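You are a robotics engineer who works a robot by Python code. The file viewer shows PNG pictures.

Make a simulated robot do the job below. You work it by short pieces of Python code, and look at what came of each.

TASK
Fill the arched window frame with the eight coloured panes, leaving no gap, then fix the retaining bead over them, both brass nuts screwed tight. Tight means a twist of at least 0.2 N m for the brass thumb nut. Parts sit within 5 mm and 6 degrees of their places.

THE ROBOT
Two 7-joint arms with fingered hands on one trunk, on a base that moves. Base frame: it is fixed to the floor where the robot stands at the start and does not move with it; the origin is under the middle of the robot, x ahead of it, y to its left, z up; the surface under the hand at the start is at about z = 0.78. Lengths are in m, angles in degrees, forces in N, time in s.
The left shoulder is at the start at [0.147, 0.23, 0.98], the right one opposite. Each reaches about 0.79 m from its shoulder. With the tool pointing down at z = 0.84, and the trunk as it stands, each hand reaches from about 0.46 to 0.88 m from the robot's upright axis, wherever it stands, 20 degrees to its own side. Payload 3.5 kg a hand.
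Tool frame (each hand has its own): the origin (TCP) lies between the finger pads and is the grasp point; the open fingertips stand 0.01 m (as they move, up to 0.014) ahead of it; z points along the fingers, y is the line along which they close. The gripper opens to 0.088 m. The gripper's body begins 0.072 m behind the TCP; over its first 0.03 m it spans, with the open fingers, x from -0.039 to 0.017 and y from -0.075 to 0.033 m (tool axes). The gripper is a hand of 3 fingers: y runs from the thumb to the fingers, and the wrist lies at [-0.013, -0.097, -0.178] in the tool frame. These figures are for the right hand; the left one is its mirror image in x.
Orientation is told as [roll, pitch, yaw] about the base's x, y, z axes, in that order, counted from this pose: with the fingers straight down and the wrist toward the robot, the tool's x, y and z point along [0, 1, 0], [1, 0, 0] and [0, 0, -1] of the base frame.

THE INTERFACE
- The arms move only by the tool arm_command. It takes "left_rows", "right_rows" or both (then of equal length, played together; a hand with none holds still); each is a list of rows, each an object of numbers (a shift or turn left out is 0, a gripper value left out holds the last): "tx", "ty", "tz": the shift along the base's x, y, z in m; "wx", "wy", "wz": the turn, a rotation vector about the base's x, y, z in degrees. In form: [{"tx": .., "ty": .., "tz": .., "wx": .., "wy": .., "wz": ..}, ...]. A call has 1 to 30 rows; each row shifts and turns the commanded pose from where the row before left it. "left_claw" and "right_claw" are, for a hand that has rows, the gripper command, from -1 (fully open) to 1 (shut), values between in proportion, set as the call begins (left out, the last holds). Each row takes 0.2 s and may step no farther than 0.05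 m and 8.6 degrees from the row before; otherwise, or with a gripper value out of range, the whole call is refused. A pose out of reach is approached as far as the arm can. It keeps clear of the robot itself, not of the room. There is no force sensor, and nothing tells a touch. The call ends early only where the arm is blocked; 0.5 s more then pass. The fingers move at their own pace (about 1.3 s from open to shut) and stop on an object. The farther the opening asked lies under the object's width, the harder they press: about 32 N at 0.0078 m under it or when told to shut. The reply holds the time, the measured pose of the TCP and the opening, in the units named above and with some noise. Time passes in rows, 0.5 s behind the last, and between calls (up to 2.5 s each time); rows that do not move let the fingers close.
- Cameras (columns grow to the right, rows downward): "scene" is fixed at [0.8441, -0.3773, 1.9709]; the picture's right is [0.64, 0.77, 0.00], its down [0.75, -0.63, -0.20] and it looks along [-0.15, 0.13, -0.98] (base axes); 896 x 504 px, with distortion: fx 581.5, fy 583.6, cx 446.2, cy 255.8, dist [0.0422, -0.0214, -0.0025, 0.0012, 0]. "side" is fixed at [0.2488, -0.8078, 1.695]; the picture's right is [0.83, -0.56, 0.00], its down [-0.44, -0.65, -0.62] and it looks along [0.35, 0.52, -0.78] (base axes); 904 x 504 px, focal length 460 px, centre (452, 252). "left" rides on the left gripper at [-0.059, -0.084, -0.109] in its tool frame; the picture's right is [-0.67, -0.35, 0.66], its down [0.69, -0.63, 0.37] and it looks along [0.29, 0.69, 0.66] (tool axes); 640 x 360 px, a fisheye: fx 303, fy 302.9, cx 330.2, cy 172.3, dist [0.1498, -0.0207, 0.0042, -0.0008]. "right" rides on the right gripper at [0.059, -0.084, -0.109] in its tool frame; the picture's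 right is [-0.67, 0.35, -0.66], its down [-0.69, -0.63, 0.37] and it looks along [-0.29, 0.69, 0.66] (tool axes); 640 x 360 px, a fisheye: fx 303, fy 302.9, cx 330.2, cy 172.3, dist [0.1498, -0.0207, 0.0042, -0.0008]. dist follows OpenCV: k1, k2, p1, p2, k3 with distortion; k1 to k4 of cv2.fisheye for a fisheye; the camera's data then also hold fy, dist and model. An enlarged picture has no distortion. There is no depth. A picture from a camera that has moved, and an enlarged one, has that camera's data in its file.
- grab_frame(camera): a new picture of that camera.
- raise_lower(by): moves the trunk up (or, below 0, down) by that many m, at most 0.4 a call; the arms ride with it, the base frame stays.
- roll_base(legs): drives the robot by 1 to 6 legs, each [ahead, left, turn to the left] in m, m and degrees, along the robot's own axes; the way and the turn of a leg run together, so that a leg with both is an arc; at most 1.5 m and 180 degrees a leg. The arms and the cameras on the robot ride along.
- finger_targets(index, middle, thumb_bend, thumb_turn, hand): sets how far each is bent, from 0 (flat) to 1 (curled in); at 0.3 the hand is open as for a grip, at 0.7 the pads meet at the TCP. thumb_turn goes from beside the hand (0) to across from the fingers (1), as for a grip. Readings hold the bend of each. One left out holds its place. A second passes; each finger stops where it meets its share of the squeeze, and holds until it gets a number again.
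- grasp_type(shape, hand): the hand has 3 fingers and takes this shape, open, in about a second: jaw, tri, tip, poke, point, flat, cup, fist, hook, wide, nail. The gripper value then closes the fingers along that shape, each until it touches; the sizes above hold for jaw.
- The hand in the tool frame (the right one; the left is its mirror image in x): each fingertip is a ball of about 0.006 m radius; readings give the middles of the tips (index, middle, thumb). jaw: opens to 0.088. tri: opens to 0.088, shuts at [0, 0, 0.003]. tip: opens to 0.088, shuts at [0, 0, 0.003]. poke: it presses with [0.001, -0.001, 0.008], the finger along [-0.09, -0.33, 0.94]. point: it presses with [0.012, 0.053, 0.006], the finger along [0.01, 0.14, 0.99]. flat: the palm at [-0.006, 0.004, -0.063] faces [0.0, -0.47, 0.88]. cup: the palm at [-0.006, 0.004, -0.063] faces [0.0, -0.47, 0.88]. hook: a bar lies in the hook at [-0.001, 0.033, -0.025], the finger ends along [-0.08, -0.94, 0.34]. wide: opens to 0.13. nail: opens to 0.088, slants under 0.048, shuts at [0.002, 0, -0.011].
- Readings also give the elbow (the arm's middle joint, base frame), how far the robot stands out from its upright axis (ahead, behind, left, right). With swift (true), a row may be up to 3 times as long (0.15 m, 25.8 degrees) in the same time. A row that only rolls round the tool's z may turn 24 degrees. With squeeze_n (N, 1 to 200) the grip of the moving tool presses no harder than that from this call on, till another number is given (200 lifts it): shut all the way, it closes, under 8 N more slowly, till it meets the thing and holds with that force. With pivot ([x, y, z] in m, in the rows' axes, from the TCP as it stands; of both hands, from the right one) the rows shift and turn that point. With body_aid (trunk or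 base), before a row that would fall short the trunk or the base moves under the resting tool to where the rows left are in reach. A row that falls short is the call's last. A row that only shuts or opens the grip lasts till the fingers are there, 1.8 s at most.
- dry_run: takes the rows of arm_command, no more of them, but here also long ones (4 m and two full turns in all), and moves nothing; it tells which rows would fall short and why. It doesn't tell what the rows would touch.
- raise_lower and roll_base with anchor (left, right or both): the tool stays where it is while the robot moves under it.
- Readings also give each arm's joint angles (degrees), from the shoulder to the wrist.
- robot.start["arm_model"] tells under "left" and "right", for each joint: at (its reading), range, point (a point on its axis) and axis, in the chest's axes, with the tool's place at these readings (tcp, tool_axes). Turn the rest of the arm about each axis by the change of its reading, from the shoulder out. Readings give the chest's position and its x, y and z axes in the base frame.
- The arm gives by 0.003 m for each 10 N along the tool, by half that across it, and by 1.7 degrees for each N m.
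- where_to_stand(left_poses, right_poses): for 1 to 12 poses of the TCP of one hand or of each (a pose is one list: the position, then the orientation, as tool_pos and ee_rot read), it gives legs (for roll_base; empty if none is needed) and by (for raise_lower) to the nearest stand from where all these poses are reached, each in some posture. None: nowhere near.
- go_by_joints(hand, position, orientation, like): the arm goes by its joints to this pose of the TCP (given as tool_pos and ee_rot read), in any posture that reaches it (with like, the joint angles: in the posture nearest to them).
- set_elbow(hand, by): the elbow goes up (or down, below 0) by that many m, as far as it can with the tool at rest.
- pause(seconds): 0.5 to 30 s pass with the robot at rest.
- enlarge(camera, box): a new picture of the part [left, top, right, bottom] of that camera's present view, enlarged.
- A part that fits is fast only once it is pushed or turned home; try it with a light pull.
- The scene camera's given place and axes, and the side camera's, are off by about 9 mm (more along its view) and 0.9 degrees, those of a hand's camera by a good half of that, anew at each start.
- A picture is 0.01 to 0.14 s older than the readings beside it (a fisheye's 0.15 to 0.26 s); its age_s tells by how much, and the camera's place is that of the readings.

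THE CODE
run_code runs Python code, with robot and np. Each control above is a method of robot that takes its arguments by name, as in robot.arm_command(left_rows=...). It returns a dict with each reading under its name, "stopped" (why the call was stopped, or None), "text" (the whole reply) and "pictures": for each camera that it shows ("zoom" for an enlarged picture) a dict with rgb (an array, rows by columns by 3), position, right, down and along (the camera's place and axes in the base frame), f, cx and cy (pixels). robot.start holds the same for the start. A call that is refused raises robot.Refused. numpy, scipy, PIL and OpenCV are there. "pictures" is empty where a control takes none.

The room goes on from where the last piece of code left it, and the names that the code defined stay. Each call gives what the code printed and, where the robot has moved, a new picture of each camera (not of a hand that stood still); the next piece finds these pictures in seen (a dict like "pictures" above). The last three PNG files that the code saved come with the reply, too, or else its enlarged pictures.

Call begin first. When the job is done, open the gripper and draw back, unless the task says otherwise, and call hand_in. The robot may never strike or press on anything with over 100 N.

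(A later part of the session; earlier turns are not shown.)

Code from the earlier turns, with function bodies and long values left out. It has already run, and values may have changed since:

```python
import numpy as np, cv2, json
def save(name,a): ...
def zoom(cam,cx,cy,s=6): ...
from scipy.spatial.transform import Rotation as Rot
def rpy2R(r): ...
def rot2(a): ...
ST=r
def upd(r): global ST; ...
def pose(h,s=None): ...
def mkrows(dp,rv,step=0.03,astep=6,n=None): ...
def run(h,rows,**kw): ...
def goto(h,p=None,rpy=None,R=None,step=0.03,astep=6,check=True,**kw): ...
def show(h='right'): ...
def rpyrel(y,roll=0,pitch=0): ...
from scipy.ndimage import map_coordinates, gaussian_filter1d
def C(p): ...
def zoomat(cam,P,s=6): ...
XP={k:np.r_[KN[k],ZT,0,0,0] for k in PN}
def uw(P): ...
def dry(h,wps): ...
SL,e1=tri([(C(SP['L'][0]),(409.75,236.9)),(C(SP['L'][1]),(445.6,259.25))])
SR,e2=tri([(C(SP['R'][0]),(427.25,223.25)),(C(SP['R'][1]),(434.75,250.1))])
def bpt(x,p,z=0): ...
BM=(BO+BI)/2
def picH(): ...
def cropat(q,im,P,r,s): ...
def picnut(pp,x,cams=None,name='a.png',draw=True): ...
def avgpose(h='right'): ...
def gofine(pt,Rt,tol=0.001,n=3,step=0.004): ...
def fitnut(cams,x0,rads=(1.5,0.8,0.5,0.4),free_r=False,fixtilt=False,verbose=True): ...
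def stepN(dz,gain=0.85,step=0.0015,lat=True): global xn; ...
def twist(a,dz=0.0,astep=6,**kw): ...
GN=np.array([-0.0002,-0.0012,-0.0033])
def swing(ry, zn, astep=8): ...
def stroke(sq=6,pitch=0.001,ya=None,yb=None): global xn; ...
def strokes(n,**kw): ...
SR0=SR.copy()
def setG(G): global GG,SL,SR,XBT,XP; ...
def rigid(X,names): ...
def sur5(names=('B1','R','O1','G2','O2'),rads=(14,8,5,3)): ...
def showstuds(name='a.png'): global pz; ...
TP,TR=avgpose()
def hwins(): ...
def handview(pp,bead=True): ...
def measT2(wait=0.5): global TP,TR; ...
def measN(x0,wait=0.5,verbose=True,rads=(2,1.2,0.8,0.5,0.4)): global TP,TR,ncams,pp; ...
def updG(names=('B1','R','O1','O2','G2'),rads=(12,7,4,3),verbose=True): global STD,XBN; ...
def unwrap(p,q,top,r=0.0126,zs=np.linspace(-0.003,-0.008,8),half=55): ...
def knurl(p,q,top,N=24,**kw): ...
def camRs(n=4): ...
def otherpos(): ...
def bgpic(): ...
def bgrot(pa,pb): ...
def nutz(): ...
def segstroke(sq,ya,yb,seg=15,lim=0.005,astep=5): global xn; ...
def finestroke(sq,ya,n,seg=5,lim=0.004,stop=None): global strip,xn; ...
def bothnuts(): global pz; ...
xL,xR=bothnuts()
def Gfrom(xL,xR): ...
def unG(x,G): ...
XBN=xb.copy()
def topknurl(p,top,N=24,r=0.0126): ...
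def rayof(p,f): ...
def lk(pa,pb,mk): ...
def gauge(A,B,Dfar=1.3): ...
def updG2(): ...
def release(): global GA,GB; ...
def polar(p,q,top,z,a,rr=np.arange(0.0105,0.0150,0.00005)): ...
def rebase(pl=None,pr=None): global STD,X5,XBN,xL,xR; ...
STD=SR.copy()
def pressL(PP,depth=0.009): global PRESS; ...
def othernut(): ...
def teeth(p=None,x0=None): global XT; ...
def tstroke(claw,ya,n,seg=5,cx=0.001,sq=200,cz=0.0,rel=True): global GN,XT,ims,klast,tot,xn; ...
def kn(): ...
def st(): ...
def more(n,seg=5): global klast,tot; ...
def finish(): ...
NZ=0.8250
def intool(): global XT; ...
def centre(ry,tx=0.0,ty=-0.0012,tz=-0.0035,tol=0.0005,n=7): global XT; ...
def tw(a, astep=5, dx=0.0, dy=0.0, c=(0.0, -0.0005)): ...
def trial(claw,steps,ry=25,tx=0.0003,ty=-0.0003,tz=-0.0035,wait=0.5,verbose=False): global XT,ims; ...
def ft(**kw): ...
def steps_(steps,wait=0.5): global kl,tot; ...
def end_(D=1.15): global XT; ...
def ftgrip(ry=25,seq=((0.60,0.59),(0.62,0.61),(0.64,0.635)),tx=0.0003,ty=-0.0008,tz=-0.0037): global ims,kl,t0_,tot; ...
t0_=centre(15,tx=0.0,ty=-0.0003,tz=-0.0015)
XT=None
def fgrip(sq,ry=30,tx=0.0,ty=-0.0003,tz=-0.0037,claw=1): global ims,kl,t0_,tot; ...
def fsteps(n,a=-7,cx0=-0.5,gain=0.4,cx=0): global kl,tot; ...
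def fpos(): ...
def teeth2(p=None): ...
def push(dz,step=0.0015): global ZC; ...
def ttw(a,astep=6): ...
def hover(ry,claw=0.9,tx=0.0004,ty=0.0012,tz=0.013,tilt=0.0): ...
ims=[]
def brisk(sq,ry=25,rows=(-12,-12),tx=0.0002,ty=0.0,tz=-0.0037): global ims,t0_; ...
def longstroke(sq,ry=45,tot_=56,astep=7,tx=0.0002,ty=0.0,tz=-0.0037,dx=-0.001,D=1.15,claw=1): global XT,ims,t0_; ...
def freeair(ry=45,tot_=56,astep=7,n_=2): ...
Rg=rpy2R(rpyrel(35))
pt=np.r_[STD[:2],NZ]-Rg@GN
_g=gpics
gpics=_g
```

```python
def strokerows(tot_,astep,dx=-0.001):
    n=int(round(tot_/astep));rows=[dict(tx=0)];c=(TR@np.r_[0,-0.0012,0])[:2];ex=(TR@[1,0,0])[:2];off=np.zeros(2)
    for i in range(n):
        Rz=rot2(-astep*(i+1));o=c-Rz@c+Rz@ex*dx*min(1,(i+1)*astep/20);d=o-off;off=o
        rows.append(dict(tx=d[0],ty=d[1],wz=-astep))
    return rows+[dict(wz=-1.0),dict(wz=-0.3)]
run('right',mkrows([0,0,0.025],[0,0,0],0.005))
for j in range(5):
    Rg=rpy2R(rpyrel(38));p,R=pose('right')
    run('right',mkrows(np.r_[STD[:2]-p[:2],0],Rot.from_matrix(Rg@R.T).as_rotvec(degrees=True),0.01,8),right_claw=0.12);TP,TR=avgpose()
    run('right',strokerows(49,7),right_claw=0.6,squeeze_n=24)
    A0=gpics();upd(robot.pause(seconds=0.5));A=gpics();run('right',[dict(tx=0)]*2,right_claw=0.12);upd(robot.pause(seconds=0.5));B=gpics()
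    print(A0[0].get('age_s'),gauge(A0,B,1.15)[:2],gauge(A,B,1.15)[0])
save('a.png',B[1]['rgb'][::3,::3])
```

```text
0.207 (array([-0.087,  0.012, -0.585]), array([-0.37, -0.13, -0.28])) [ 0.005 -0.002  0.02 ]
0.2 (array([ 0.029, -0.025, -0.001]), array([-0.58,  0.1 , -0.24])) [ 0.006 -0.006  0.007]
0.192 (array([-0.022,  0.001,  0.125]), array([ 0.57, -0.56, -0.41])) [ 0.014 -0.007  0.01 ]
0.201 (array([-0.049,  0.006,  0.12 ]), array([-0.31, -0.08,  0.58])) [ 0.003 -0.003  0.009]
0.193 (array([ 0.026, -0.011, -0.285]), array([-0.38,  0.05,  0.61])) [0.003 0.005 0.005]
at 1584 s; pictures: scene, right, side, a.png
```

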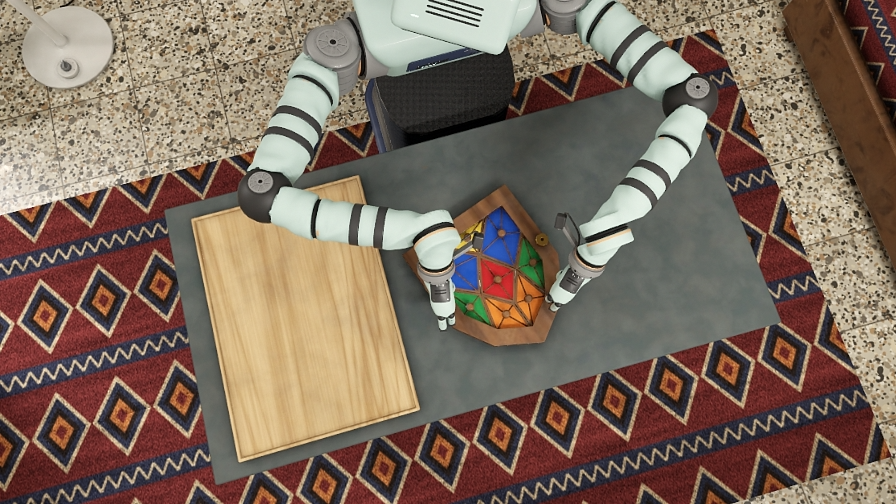

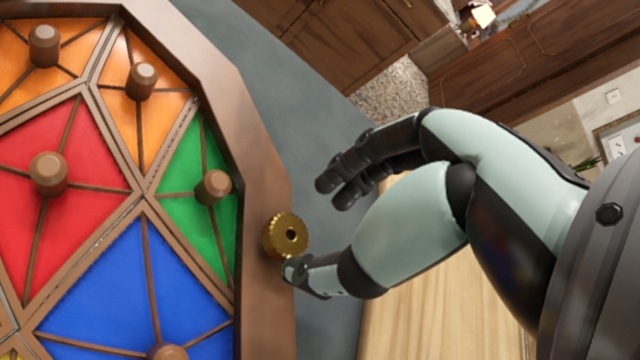

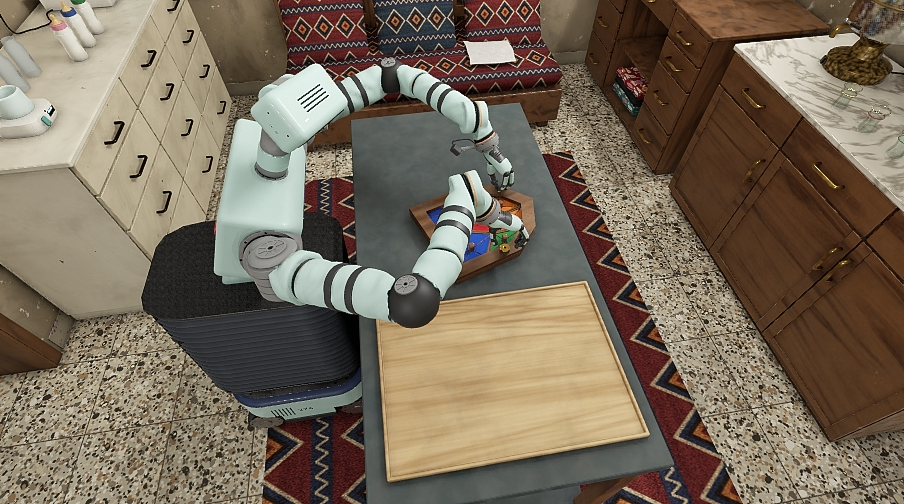

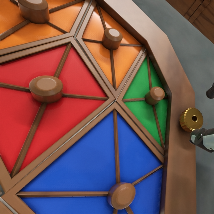

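```python
def backdown(ry):
    measT2()
    Rg=rpy2R(rpyrel(ry));pt=np.r_[STD[:2],NZ]-Rg@GN
    run('right',mkrows(pt-TP+[0,0,0.02],Rot.from_matrix(Rg@TR.T).as_rotvec(degrees=True),0.005,8),right_claw=0.12);measT2()
    run('right',mkrows(pt-TP,[0,0,0],0.004));measT2()
def centreF(ry,tx=-0.0008,ty=-0.0014,tz=-0.0043,n=7):
    swing(ry,NZ)
    for i in range(n):
        f=TR.T@(np.r_[STD[:2],NZ]-TP) if i==0 else fpos();e=f-[tx,ty,tz]
        if abs(e[0])<0.00045 and abs(e[1])<0.0009 and abs(e[2])<0.0009:break
        run('right',mkrows(TR@e*0.8,[0,0,0],0.002))
    else: f=fpos()
    return f
def longstroke(sq,ry=45,tot_=56,astep=7,tx=-0.0008,tz=-0.0043,dx=0.0,D=1.15,claw=1):
    global ims,XT
    f=centreF(ry,tx=tx,tz=tz);ims=[]
    run('right',strokerows(tot_,astep,dx),right_claw=claw,squeeze_n=sq)
    s0=st();upd(robot.pause(seconds=0.5));A=gpics();s1=st();pc=zoom('right',315,225,6)
    run('right',[dict(tx=0)]*2,right_claw=0.12);upd(robot.pause(seconds=0.5));B=gpics();measT2()
    g=gauge(A,B,D)
    XT=None;m,f2,t=intool()
    print('start',np.round(f*1000,1),'tips',s0[0],s1[0],'gauge',g[:2],'torque %.2f'%(-g[0][2]/1.7),'teeth',t[:3],'other nut',othernut())
    return g,cv2.resize(pc['rgb'][60:580,40:560],(280,280),interpolation=cv2.INTER_AREA)
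backdown(45)
pcs=[]
for i in range(3):
    g,im=longstroke(24);pcs.append(im)
save('a.png',np.hstack(pcs))
```

```text
no nut
start [-1.  -1.8 -4.3] tips [[7, 3, 1], [-6, 6, 2], [9, 1, -3]] [[4, 2, 2], [-12, 3, 2], [8, 2, -2]] gauge (array([ 0.307,  0.166, -0.304]), array([-2.14, -2.51, -5.4 ])) torque 0.18 teeth (8.5, 13.25, 0.005) other nut None
no edges
  (readings)
no edges
  (readings)
no nut
start [-0.2  0.2 -4.8] tips [[6, -2, 2], [-9, -8, -2], [0, 8, -3]] [[6, -3, 1], [-7, -8, -3], [0, 10, -3]] gauge (array([ 0.047, -0.037, -0.301]), array([ 1.09,  2.92, -1.04])) torque 0.18 teeth (8.75, 13.75, 0.006) other nut None
no edges
  (readings)
no edges
  (readings)
no nut
start [-0.8 -0.5 -4.8] tips [[6, 0, 4], [-8, -1, 2], [0, 0, 1]] [[6, 0, 4], [-8, -1, 2], [0, 0, 1]] gauge (array([ 0.012,  0.021, -0.094]), array([ 0.34,  1.01, -0.21])) torque 0.06 teeth (1.75, 10.25, 0.004) other nut None
at 1647 s; pictures: scene, right, side, a.png
```

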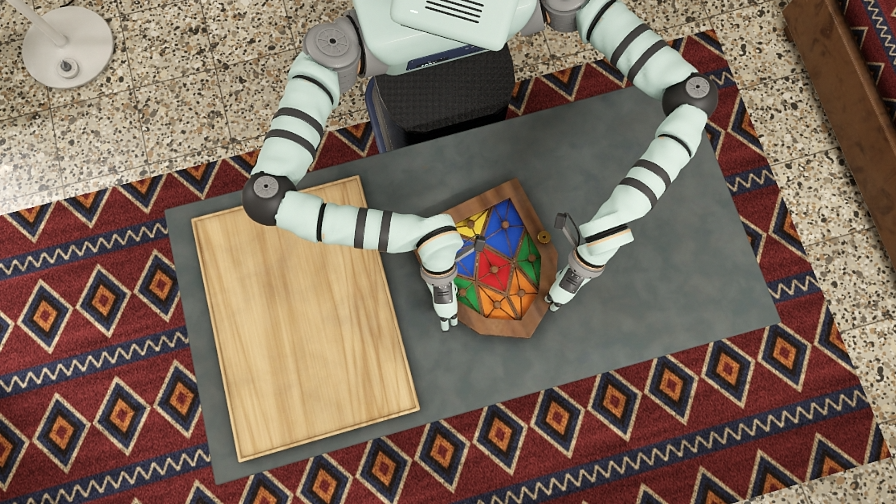

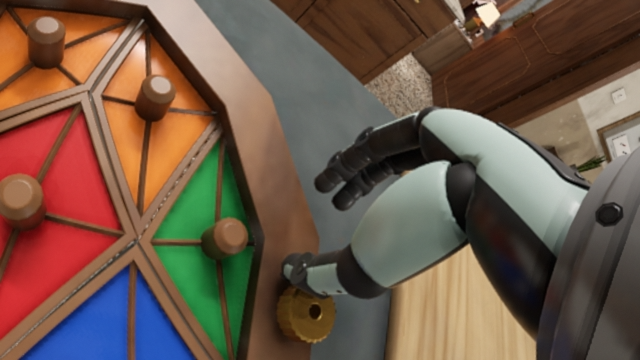

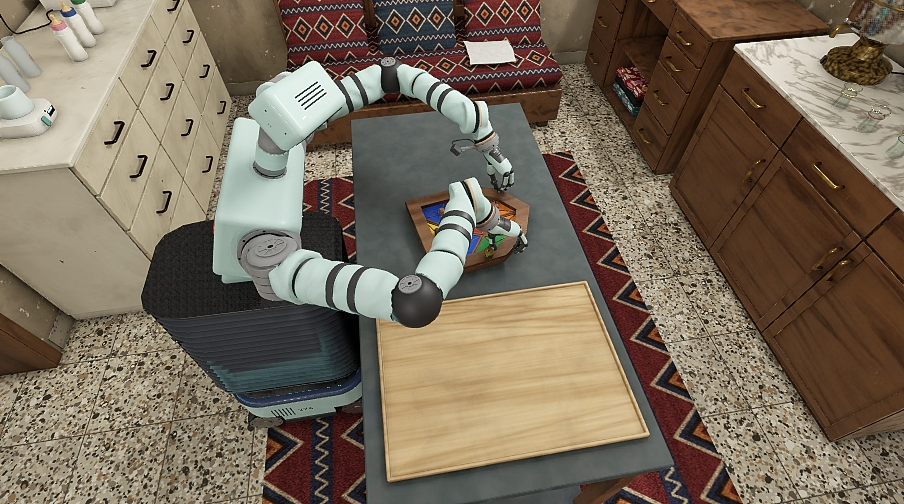

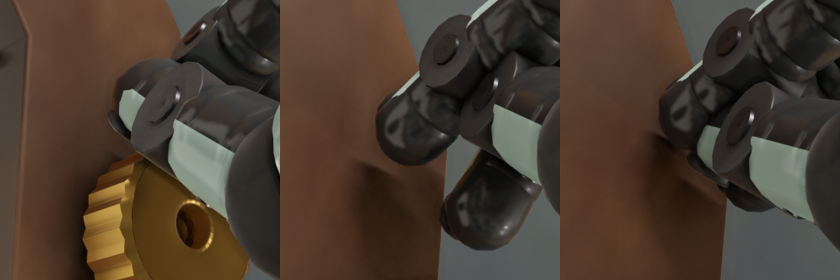

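```python
run('right',mkrows([0,0,0.03],[0,0,0],0.004))
run('left',mkrows([0,0,0.03],[0,0,0],0.004))
p,R=pose('left');goto('left',p+[-0.02,0.13,0.07],R=R,step=0.02)
p,R=pose('right');goto('right',p+[-0.06,-0.10,0.06],R=R,step=0.02)
upd(robot.pause(seconds=0.5))
save('a.png',zoomat('scene',np.r_[XP['R'][:2],0.8],3)['rgb'])
save('b.png',zoomat('side',np.r_[XP['R'][:2],0.8],5)['rgb'])
```

```text
at 1656 s; pictures: scene, right, left, side, a.png, b.png
```

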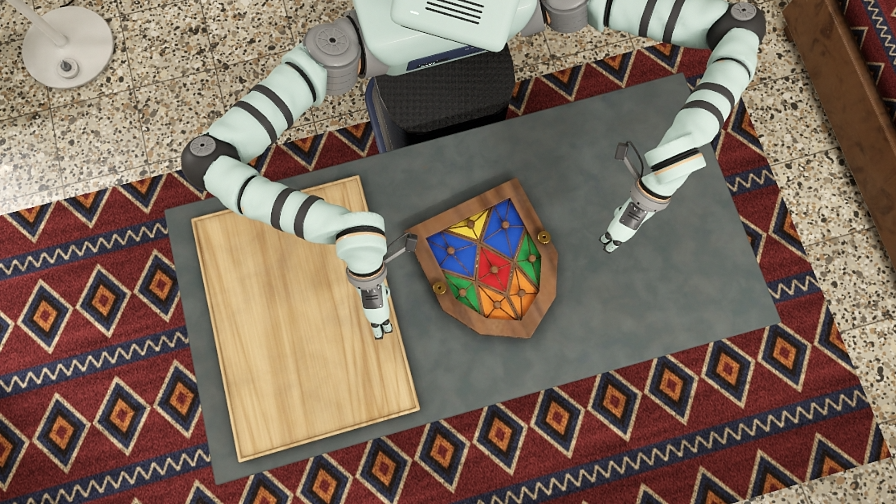

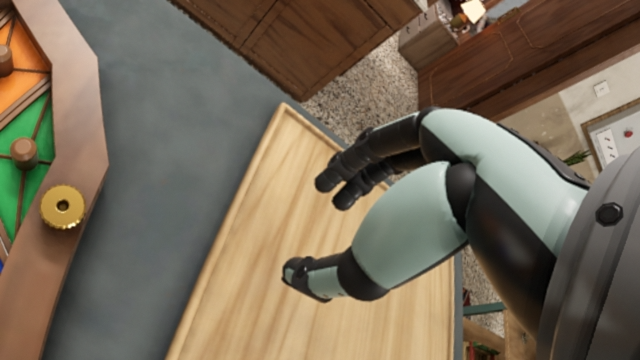

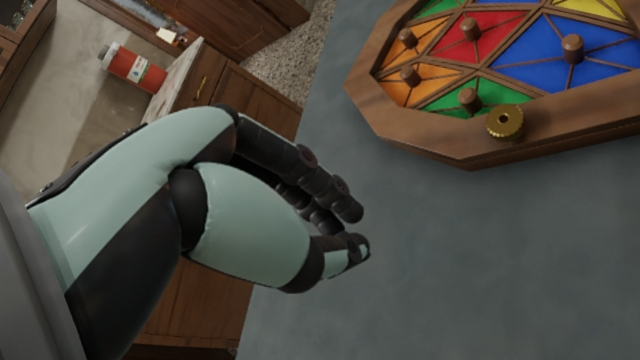

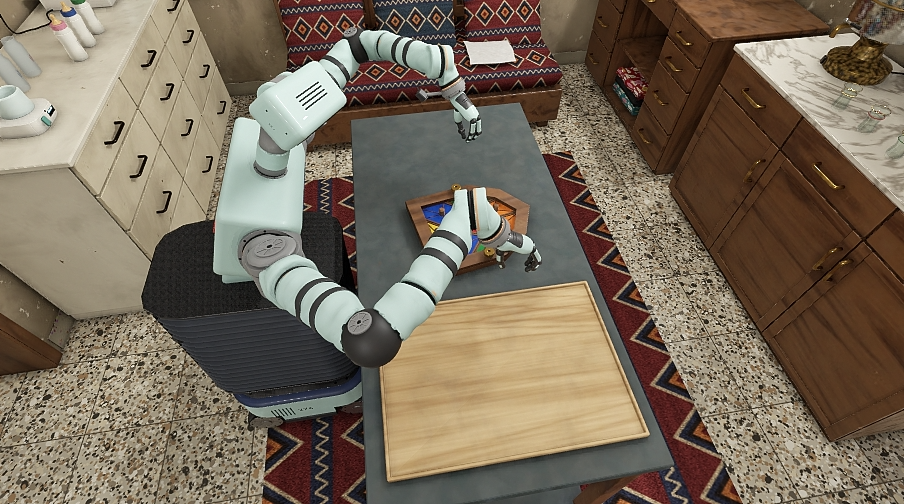

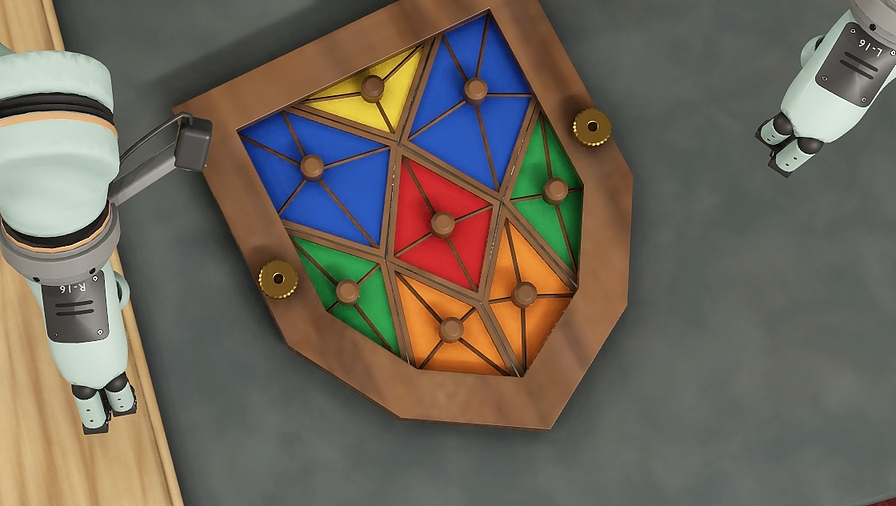

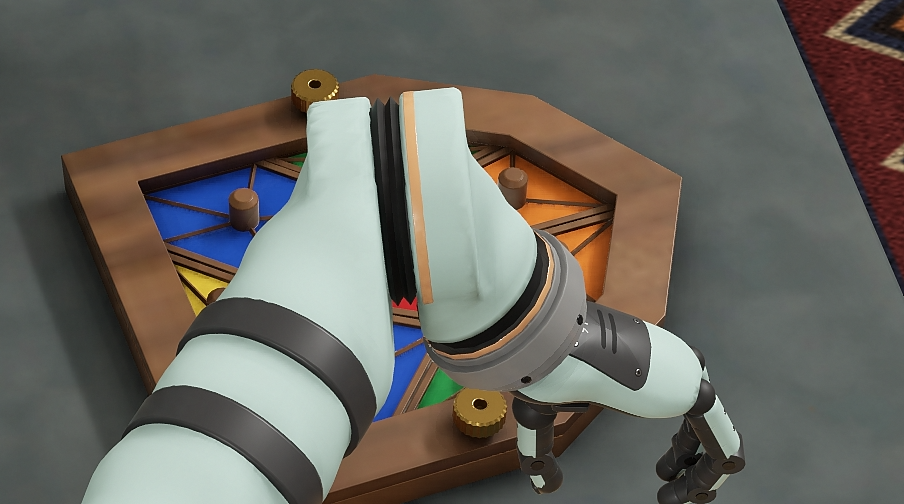

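```python
p,R=pose('right');goto('right',np.r_[p[0]-0.08,p[1]-0.16,0.93],rpyrel(10),step=0.025)
upd(robot.pause(seconds=0.5))
rebase((545,237),(439,288))
print(uw(SL),uw(SR),[np.round(uw(bpt(XBN,b)),3) for b in BM])
def sceneteeth(top):
    # teeth phase from above: outline of the head against the bead and the table
    p=zoomat('scene',top);q=C(p);a=np.arange(0,360,0.5);best=[]
    im,rr=polar(p,q,top,-0.001,a,np.arange(0.0105,0.0150,0.00005))
    b=np.log((im[...,1]+8)/(im[...,2]+8));k=(rr>0.0124)&(rr<0.0132);l=b[k].mean(0);l=l-gaussian_filter1d(l,15,mode='wrap')
    z=(l*np.exp(1j*24*np.radians(a))).mean();return round(float(np.degrees(np.angle(z))/24%15),2),round(float(abs(z)),3)
print(sceneteeth(xL),sceneteeth(xR))
showstuds()
```

```text
[754.77 -55.87 824.87] [(72, 72), (41, 53), (52, 72), (26, 61)]
[ 699.62 -283.52  824.92] [(72, 72), (35, 43), (71, 72), (46, 64)]
[754.77 -55.86 824.84] [(72, 72), (42, 56), (43, 72), (26, 62)]
[ 699.63 -283.53  824.92] [(72, 72), (38, 44), (72, 72), (47, 64)]
G [-25.87  10.62  -9.  ] bead [-0.23 -0.28  0.76  0.28  0.02  0.15]
{'Y': [0.55, -0.82, 0.16], 'B1': [1.1, -0.44, 0.14], 'R': [0.94, -0.73, 1.51], 'B2': [0.27, -0.73, 0.16], 'O1': [0.7, -0.42, -0.02], 'G1': [0.46, -0.53, -0.08], 'G2': [0.54, -0.07, 0.36], 'O2': [0.28, -0.84, 0.2]}
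[0.7109 0.2595] [0.7543 0.0297] [array([0.589, 0.232]), array([0.746, 0.262]), array([0.82 , 0.235]), array([0.876, 0.172]), array([0.848, 0.093]), array([0.788, 0.039]), array([0.631, 0.009])]
(13.15, 0.028) (1.98, 0.015)
at 1660 s; pictures: scene, right, side, a.png
```

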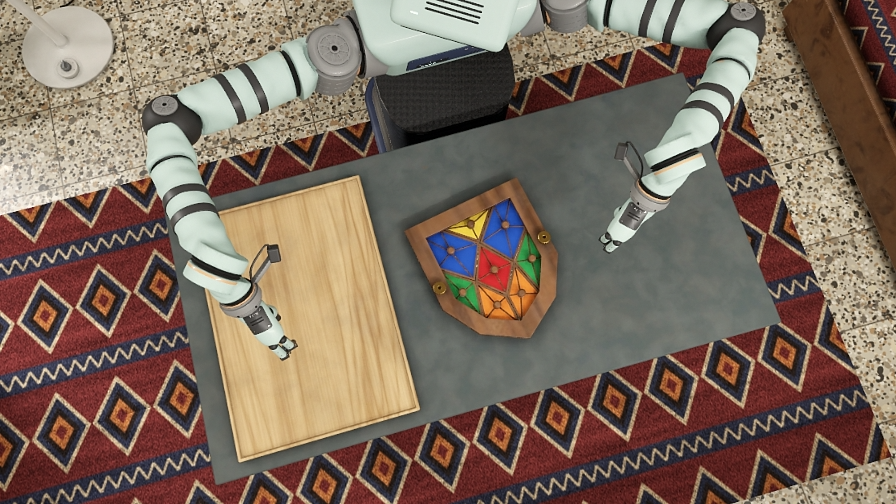

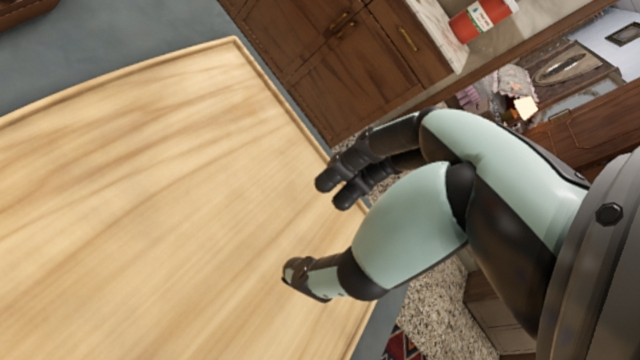

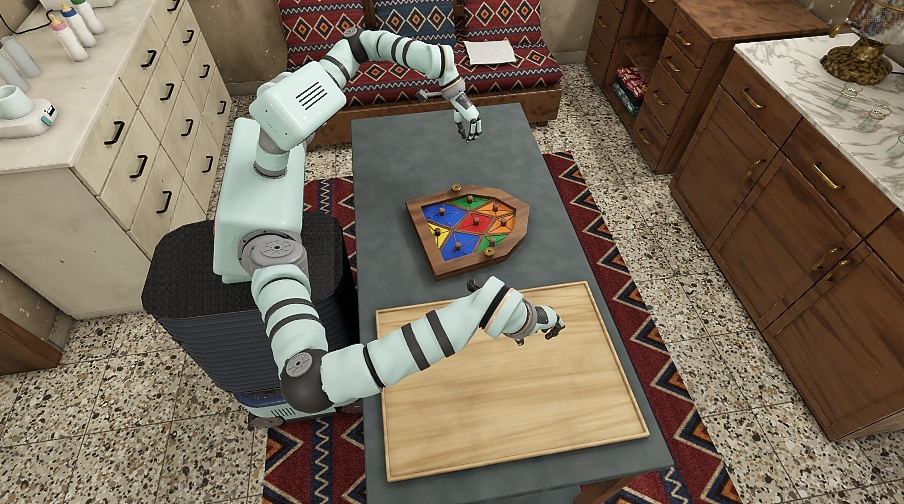

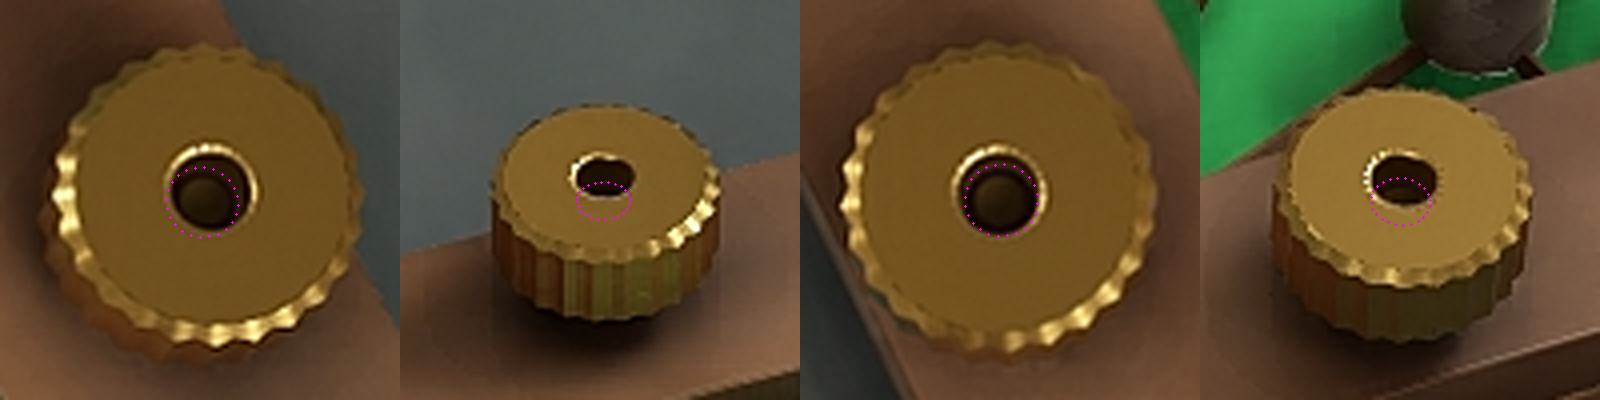

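```python
WHICH='R';STD=SR.copy();xn=np.r_[STD[:2],NZ,0,0,0]
Rg=rpy2R(rpyrel(3));pt=xn[:3]-Rg@GN
goto('right',pt+[0,0,0.06],R=Rg,step=0.025,right_claw=0.12)
goto('right',pt+[0,0,0.022],R=Rg,step=0.012)
measT2();print((TP-pt)*1000)
run('right',mkrows(pt-TP+[0,0,0.001],[0,0,0],0.005))
f=centreF(3,tx=0.0,ty=-0.001,tz=-0.0037);XT=None;t=teeth();print(f*1000,t[:4],'in frame',(t[0]-GG[2])%15)
run('right',[dict(tx=0)]*3,right_claw=0.85,squeeze_n=10);print(*st())
d=SR0[:2]-STD[:2];print(d)
run('right',mkrows(np.r_[d,0],[0,0,0],0.002));upd(robot.pause(seconds=0.5));print(*st())
run('right',[dict(tx=0)]*2,right_claw=0.12);upd(robot.pause(seconds=0.5))
save('a.png',zoom('right',315,225,6)['rgb'][::2,::2])
```

```text
[-2.8962 -0.3918 22.1338]
[ 0.0725 -1.2354 -4.0799] (9.75, 9.5, 0.075, array([ 0.4,  0.8, -3.7])) in frame 3.7530115506452404
[[7, 14, 3], [-7, 14, 4], [0, -17, 2]] 0.0178
[ 0.0434 -0.0171]
[[6, 12, 2], [-8, 12, 3], [-2, -19, 3]] 0.0172
at 1685 s; pictures: scene, right, side, a.png
```

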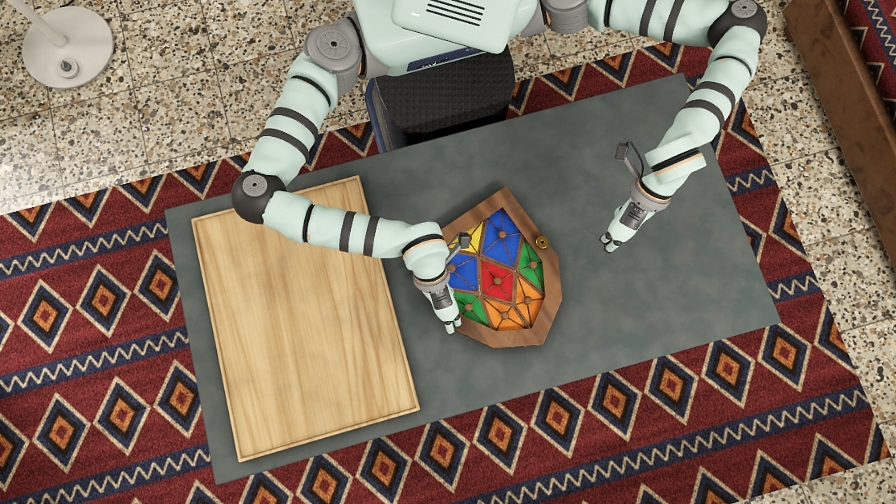

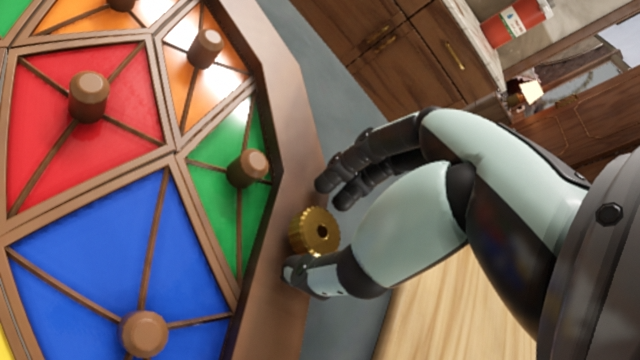

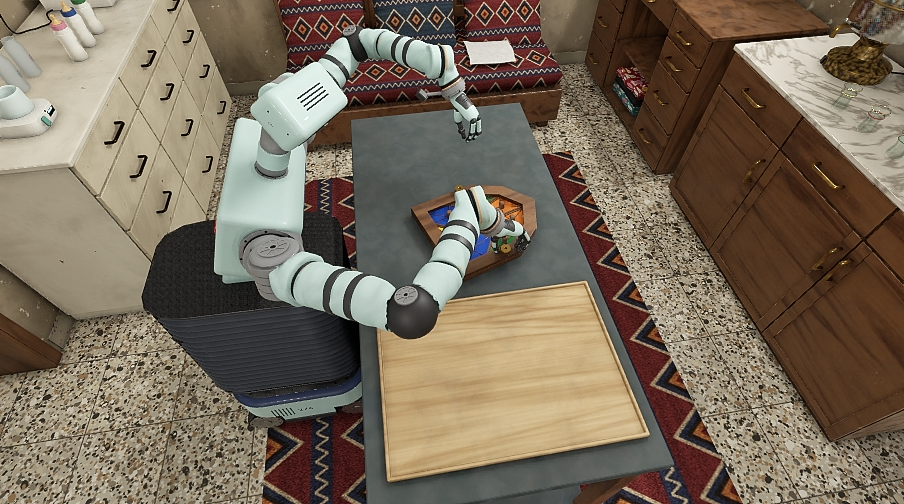

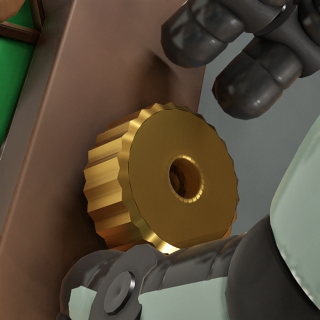

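```python
run('right',mkrows([0,0,0.03],[0,0,0],0.005))
p,R=pose('right');goto('right',np.r_[p[0]-0.12,p[1]-0.22,0.93],rpyrel(10),step=0.03)
upd(robot.pause(seconds=0.5))
rebase((543,242),(448,308))
PP=bpt(XBN,BM[0]+0.40*(BM[1]-BM[0]));print(uw(PP),np.linalg.norm(PP[:2]-SL[:2]))
yl=-70
print(dry('left',[(np.r_[PP[:2],0.90],rpyrel(yl)),(np.r_[PP[:2],0.805],rpyrel(yl))]))
goto('left',np.r_[PP[:2],0.89],rpyrel(yl),step=0.025)
goto('left',np.r_[PP[:2],0.836],rpyrel(yl),step=0.012)
upd(robot.pause(seconds=0.5));show('left');print(ST['left_fingertips'])
save('a.png',zoomat('side',np.r_[PP[:2],0.82],6)['rgb'])
```

```text
[760.11 -65.4  824.93] [(72, 72), (42, 53), (52, 72), (22, 56)]
[ 738.03 -298.67  824.96] [(72, 72), (30, 38), (69, 72), (45, 65)]
[760.09 -65.41 824.89] [(72, 72), (44, 50), (47, 72), (26, 58)]
[ 738.06 -298.68  825.01] [(72, 72), (30, 42), (69, 72), (44, 64)]
G [-3.44  1.52 -0.79] bead [-0.17 -0.25  0.8   0.24  0.06  0.19]
{'Y': [-0.3, 0.53, -0.23], 'B1': [0.55, 0.52, -0.08], 'R': [0.29, -0.36, 0.93], 'B2': [-0.6, 0.49, -0.01], 'O1': [-0.04, -0.59, -0.2], 'G1': [-2.69, -0.1, 0.18], 'G2': [0.09, -0.08, 0.11], 'O2': [-1.37, -1.11, -0.05]}
[0.6629 0.2295] 0.06147756016255496
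(3, 'every row is in reach')
left [0.6961, -0.0629, 0.8321] [0.0, -0.1, -94.0] w 0.0053 q [107.3, 68.0, -71.9, 119.8, 110.0, -60.5, 24.0] el [0.7303, 0.3245, 1.0123] base [0.2091, 0.0995, -24.0] t 1694.2
[[-0.0068, 0.0078, 0.004], [0.0073, 0.0083, 0.0031], [0.0, -0.0092, 0.0015]]
at 1694 s; pictures: scene, right, left, side, a.png
```

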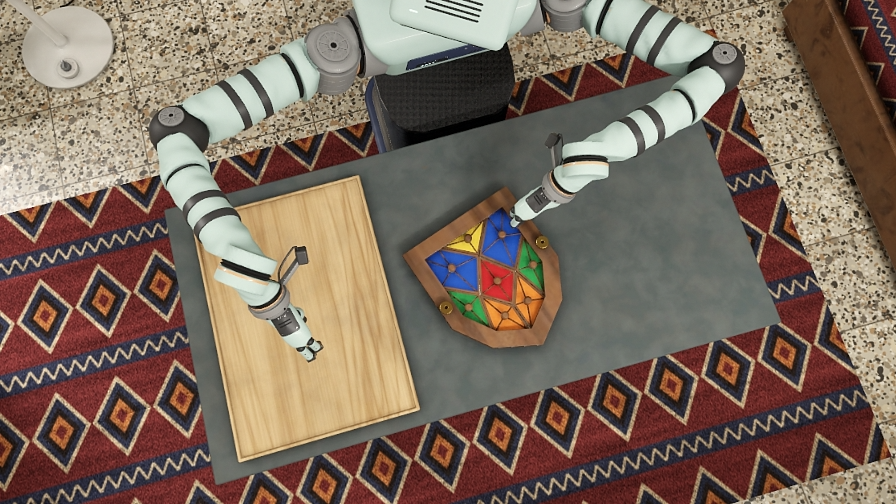

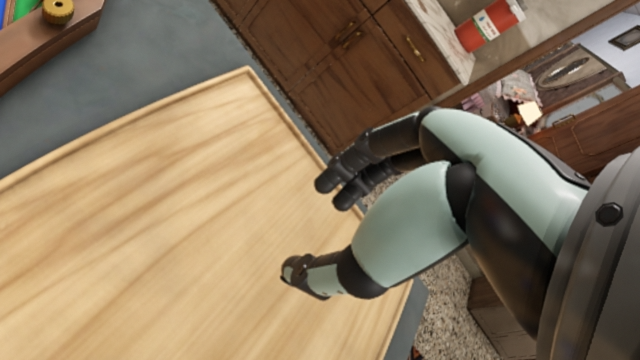

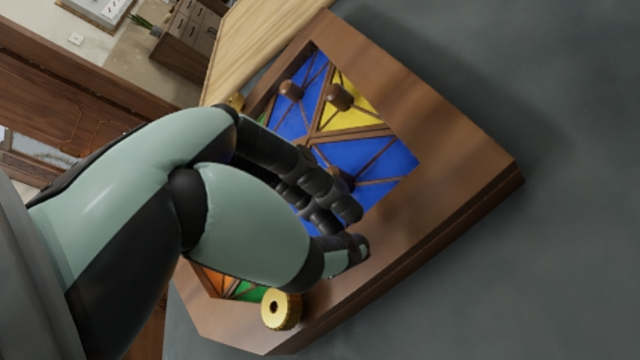

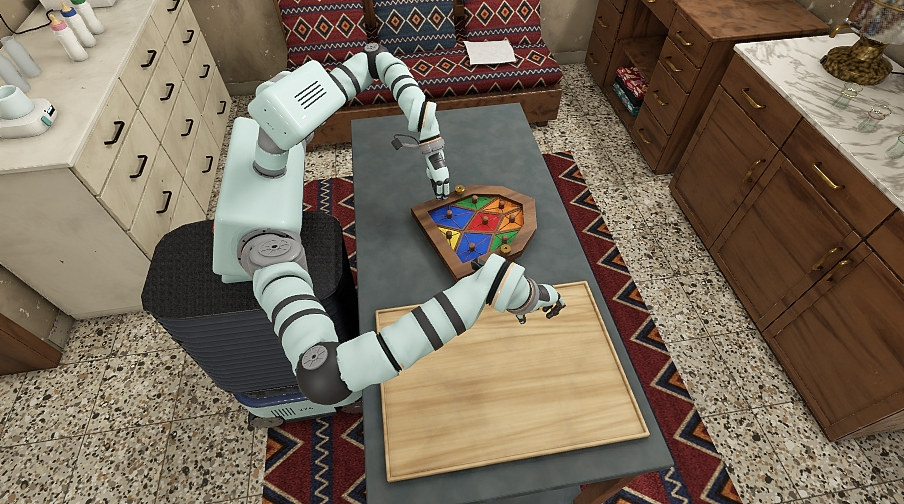

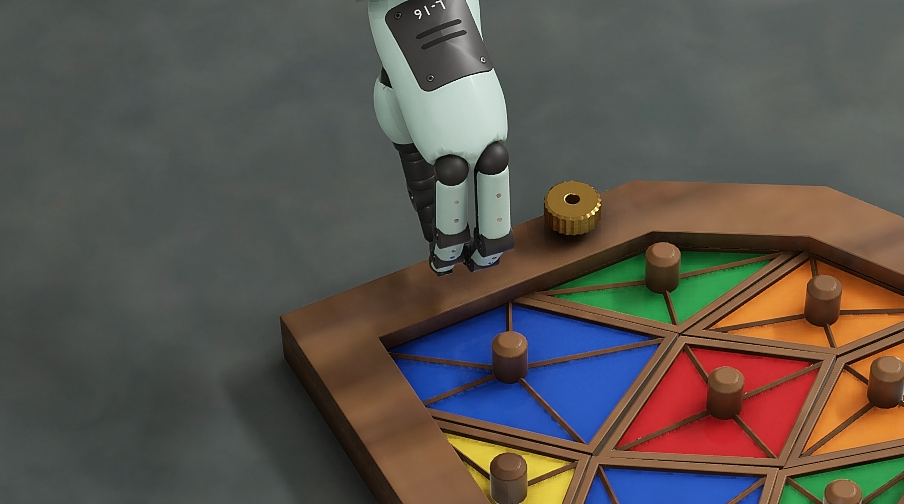

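```python
pressL(PP,0.0095)
Rg=rpy2R(rpyrel(30));STD=SR.copy();pt=np.r_[STD[:2],NZ]-Rg@GN
goto('right',pt+[0,0,0.06],R=Rg,step=0.025,right_claw=0.12)
goto('right',pt+[0,0,0.022],R=Rg,step=0.012)
backdown(30)
def phase():
    global XT
    XT=None;t=teeth();return round((t[0]-GG[2])%15,2),round((t[1]-GG[2])%15,2),t[2]
def guarded(sq=24,ry=45,tot_=56,astep=7,tx=-0.0008,tz=-0.0043,dx=-0.001,claw=0.85,D=1.15):
    f=centreF(ry,tx=tx,tz=tz)
    if abs(f[0]-tx)>0.0008 or abs(f[1]+0.0014)>0.0015: print('not centred',f);return None
    run('right',strokerows(tot_,astep,dx),right_claw=claw,squeeze_n=sq)
    s0=st();upd(robot.pause(seconds=0.5));A=gpics();s1=st();pc=zoom('right',315,225,6)
    run('right',[dict(tx=0)]*2,right_claw=0.12);upd(robot.pause(seconds=0.5));B=gpics();f2=fpos()
    g=gauge(A,B,D);ph=phase();on=othernut()
    print('start',np.round(f*1000,1),'tips',s0[0],s1[0],'gauge',g[:2],'torque %.2f'%(-g[0][2]/1.7),'teeth',ph,'other nut',on)
    pcs.append(cv2.resize(pc['rgb'][60:580,40:560],(280,280),interpolation=cv2.INTER_AREA));save('a.png',np.hstack(pcs[-5:]))
    ok=ph[2]>0.06 and on is not None and np.abs(on).max()<1.5 and s1[1]>0.011 and s1[0][2][0]<4
    if not ok: print('CHECK')
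    return ok
pcs=[]
print(phase())
guarded()
```

```text
start 0.8221
  asked 0.8201 is 0.8203 gives 0.2 mm [[-7, 8, 4], [7, 8, 3], [0, -9, 2]]
  asked 0.8181 is 0.8192 gives 1.1 mm [[-7, 8, 4], [7, 8, 3], [0, -9, 2]]
  asked 0.8161 is 0.8181 gives 2.0 mm [[-7, 7, 3], [7, 8, 3], [0, -9, 2]]
  asked 0.8141 is 0.8175 gives 3.4 mm [[-6, 10, 4], [8, 9, 3], [1, -9, 4]]
  asked 0.8121 is 0.8171 gives 5.0 mm [[-7, 7, 3], [7, 8, 3], [1, -9, 2]]
  asked 0.8101 is 0.8175 gives 7.4 mm [[-7, 8, 2], [7, 8, 3], [0, -8, 2]]
  asked 0.8081 is 0.8172 gives 9.1 mm [[-8, 8, 4], [7, 8, 3], [0, -9, 4]]
  asked 0.8061 is 0.8182 gives 12.1 mm [[-7, 7, 3], [7, 8, 3], [0, -9, 2]]
(np.float64(3.54), np.float64(2.79), 0.087)
no nut
start [-1.1 -1.  -4.9] tips [[7, 5, 1], [-8, 0, -2], [6, 3, -4]] [[6, 7, 3], [-8, 8, 3], [-1, -9, 2]] gauge (array([0.018, 0.118, 0.287]), array([0.57, 0.18, 0.4 ])) torque -0.17 teeth (np.float64(1.04), np.float64(12.29), 0.023) other nut [-0.7 -2.2]
CHECK
at 1721 s; pictures: scene, right, left, side, a.png
```

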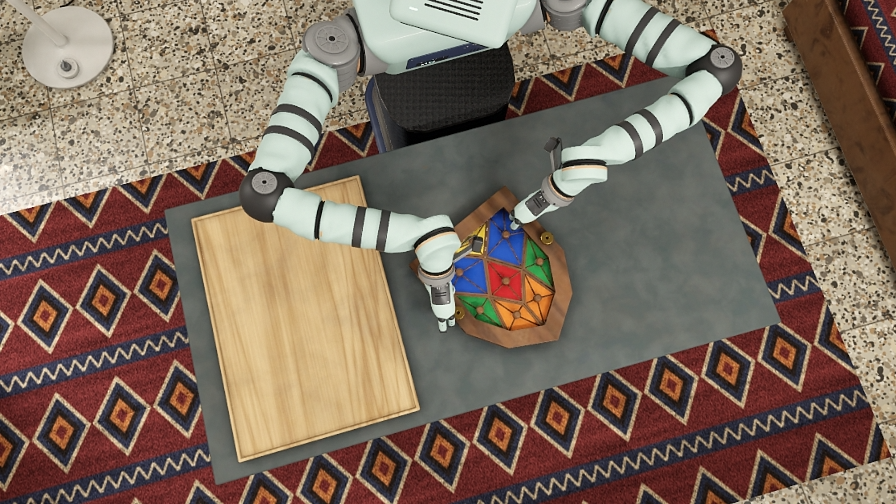

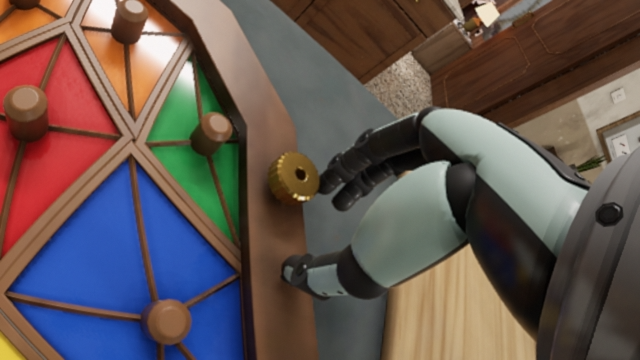

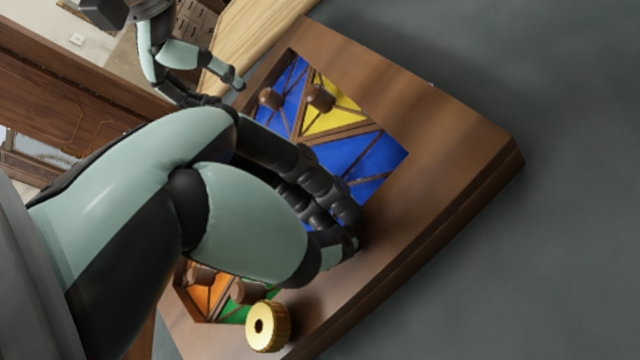

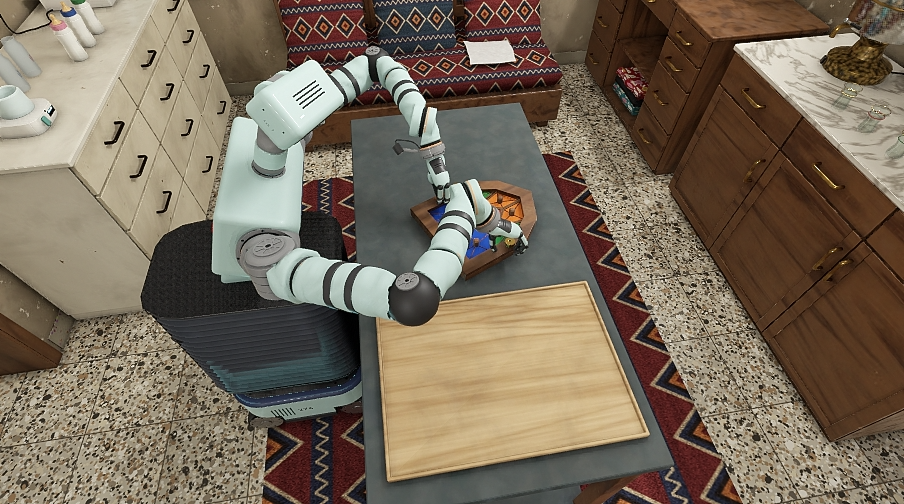

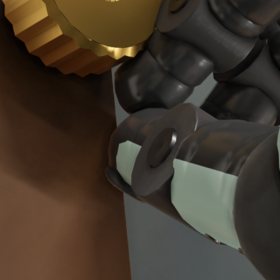

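```python
run('right',mkrows([0,0,0.03],[0,0,0],0.004))
run('left',mkrows([0,0,0.035],[0,0,0],0.004))
p,R=pose('left');goto('left',p+[0.03,0.14,0.07],rpyrel(-45),step=0.02)
p,R=pose('right');goto('right',np.r_[p[0]-0.12,p[1]-0.22,0.93],rpyrel(10),step=0.03)
upd(robot.pause(seconds=0.5))
rebase((547,238),(459,313))
save('a.png',zoomat('scene',np.r_[XP['R'][:2],0.8],3)['rgb'])
```

```text
[759.95 -52.51 824.88] [(72, 72), (42, 52), (69, 72), (38, 64)]
[ 760.83 -286.85  825.11] [(72, 72), (29, 43), (69, 72), (51, 70)]
[759.95 -52.52 824.9 ] [(72, 72), (42, 52), (69, 72), (39, 64)]
[ 760.83 -286.85  825.11] [(72, 72), (26, 39), (69, 72), (51, 70)]
G [ 7.98 16.13  4.83] bead [-0.19 -0.25  1.21  0.51 -0.03  0.22]
{'Y': [-0.47, 0.3, -0.11], 'B1': [0.41, 0.09, -0.08], 'R': [-0.06, -1.01, 0.07], 'B2': [-0.48, 0.45, 0.08], 'O1': [-0.31, -2.05, 0.05], 'G1': [-3.07, -0.33, 0.52], 'G2': [0.04, -0.7, -0.08], 'O2': [-1.85, -1.59, -0.06]}
at 1732 s; pictures: scene, right, left, side, a.png
```

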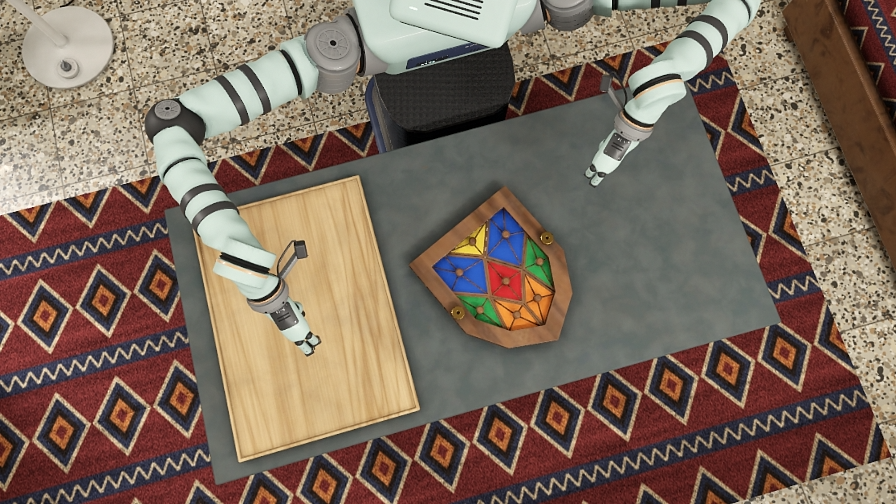

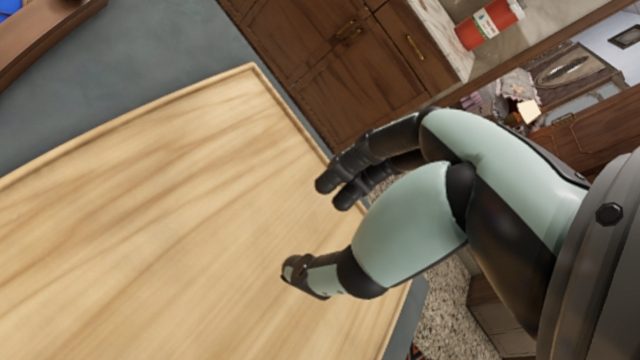

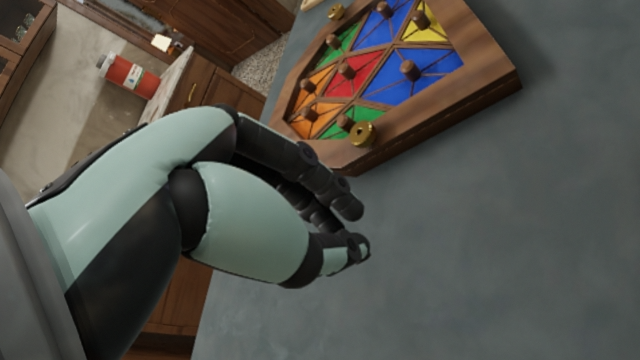

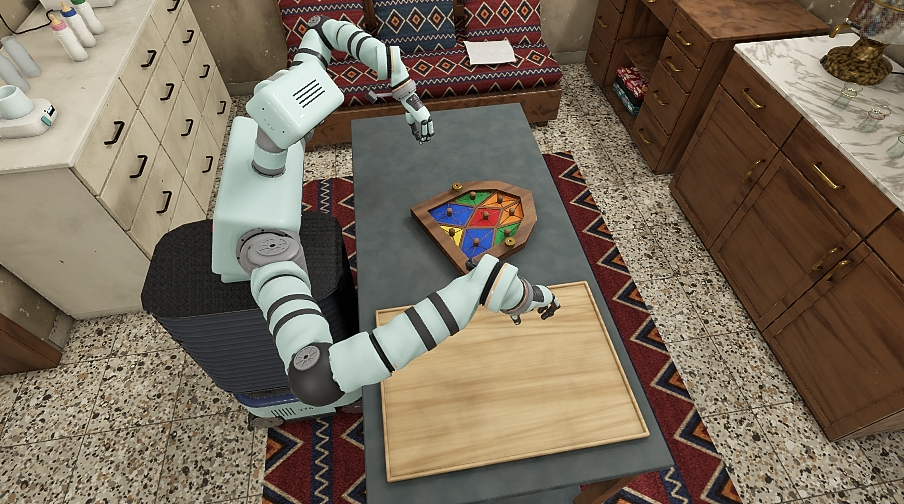

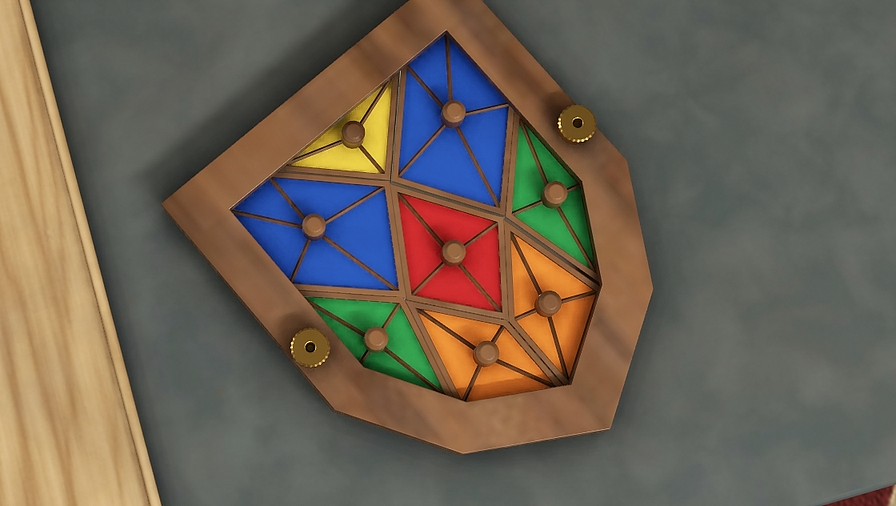

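```python
def tonut(ry):
    global xn
    xn=np.r_[STD[:2],NZ,0,0,0];Rg=rpy2R(rpyrel(ry));pt=xn[:3]-Rg@GN
    goto('right',pt+[0,0,0.06],R=Rg,step=0.025,right_claw=0.12)
    goto('right',pt+[0,0,0.022],R=Rg,step=0.012)
    measT2();run('right',mkrows(pt-TP+[0,0,0.001],[0,0,0],0.005))
    return centreF(ry,tx=0.0,ty=-0.001,tz=-0.0037)
def drag(d):
    run('right',[dict(tx=0)]*3,right_claw=0.85,squeeze_n=10);print(*st())
    run('right',mkrows(np.r_[d,0],[0,0,0],0.0015));upd(robot.pause(seconds=0.5));print(*st())
    run('right',[dict(tx=0)]*2,right_claw=0.12)
    run('right',mkrows([0,0,0.03],[0,0,0],0.005))
def clearR():
    p,R=pose('right');goto('right',np.r_[0.60,-0.56,0.93],rpyrel(10),step=0.03);upd(robot.pause(seconds=0.5))
WHICH='R';STD=SR.copy()
f=tonut(20);print(f*1000,phase(),phase())
drag(SR0[:2]-STD[:2])
clearR()
```

```text
[ 0.2332 -0.7303 -4.4489] (np.float64(1.42), np.float64(1.42), 0.09) (np.float64(1.42), np.float64(1.17), 0.091)
[[7, 15, 3], [-8, 15, 3], [0, -16, 2]] 0.0189
[[8, 16, 3], [-7, 16, 3], [2, -15, 2]] 0.0187
at 1759 s; pictures: scene, right, side, 4918_zoom.png, 4919_zoom.png, 4920_zoom.png
```

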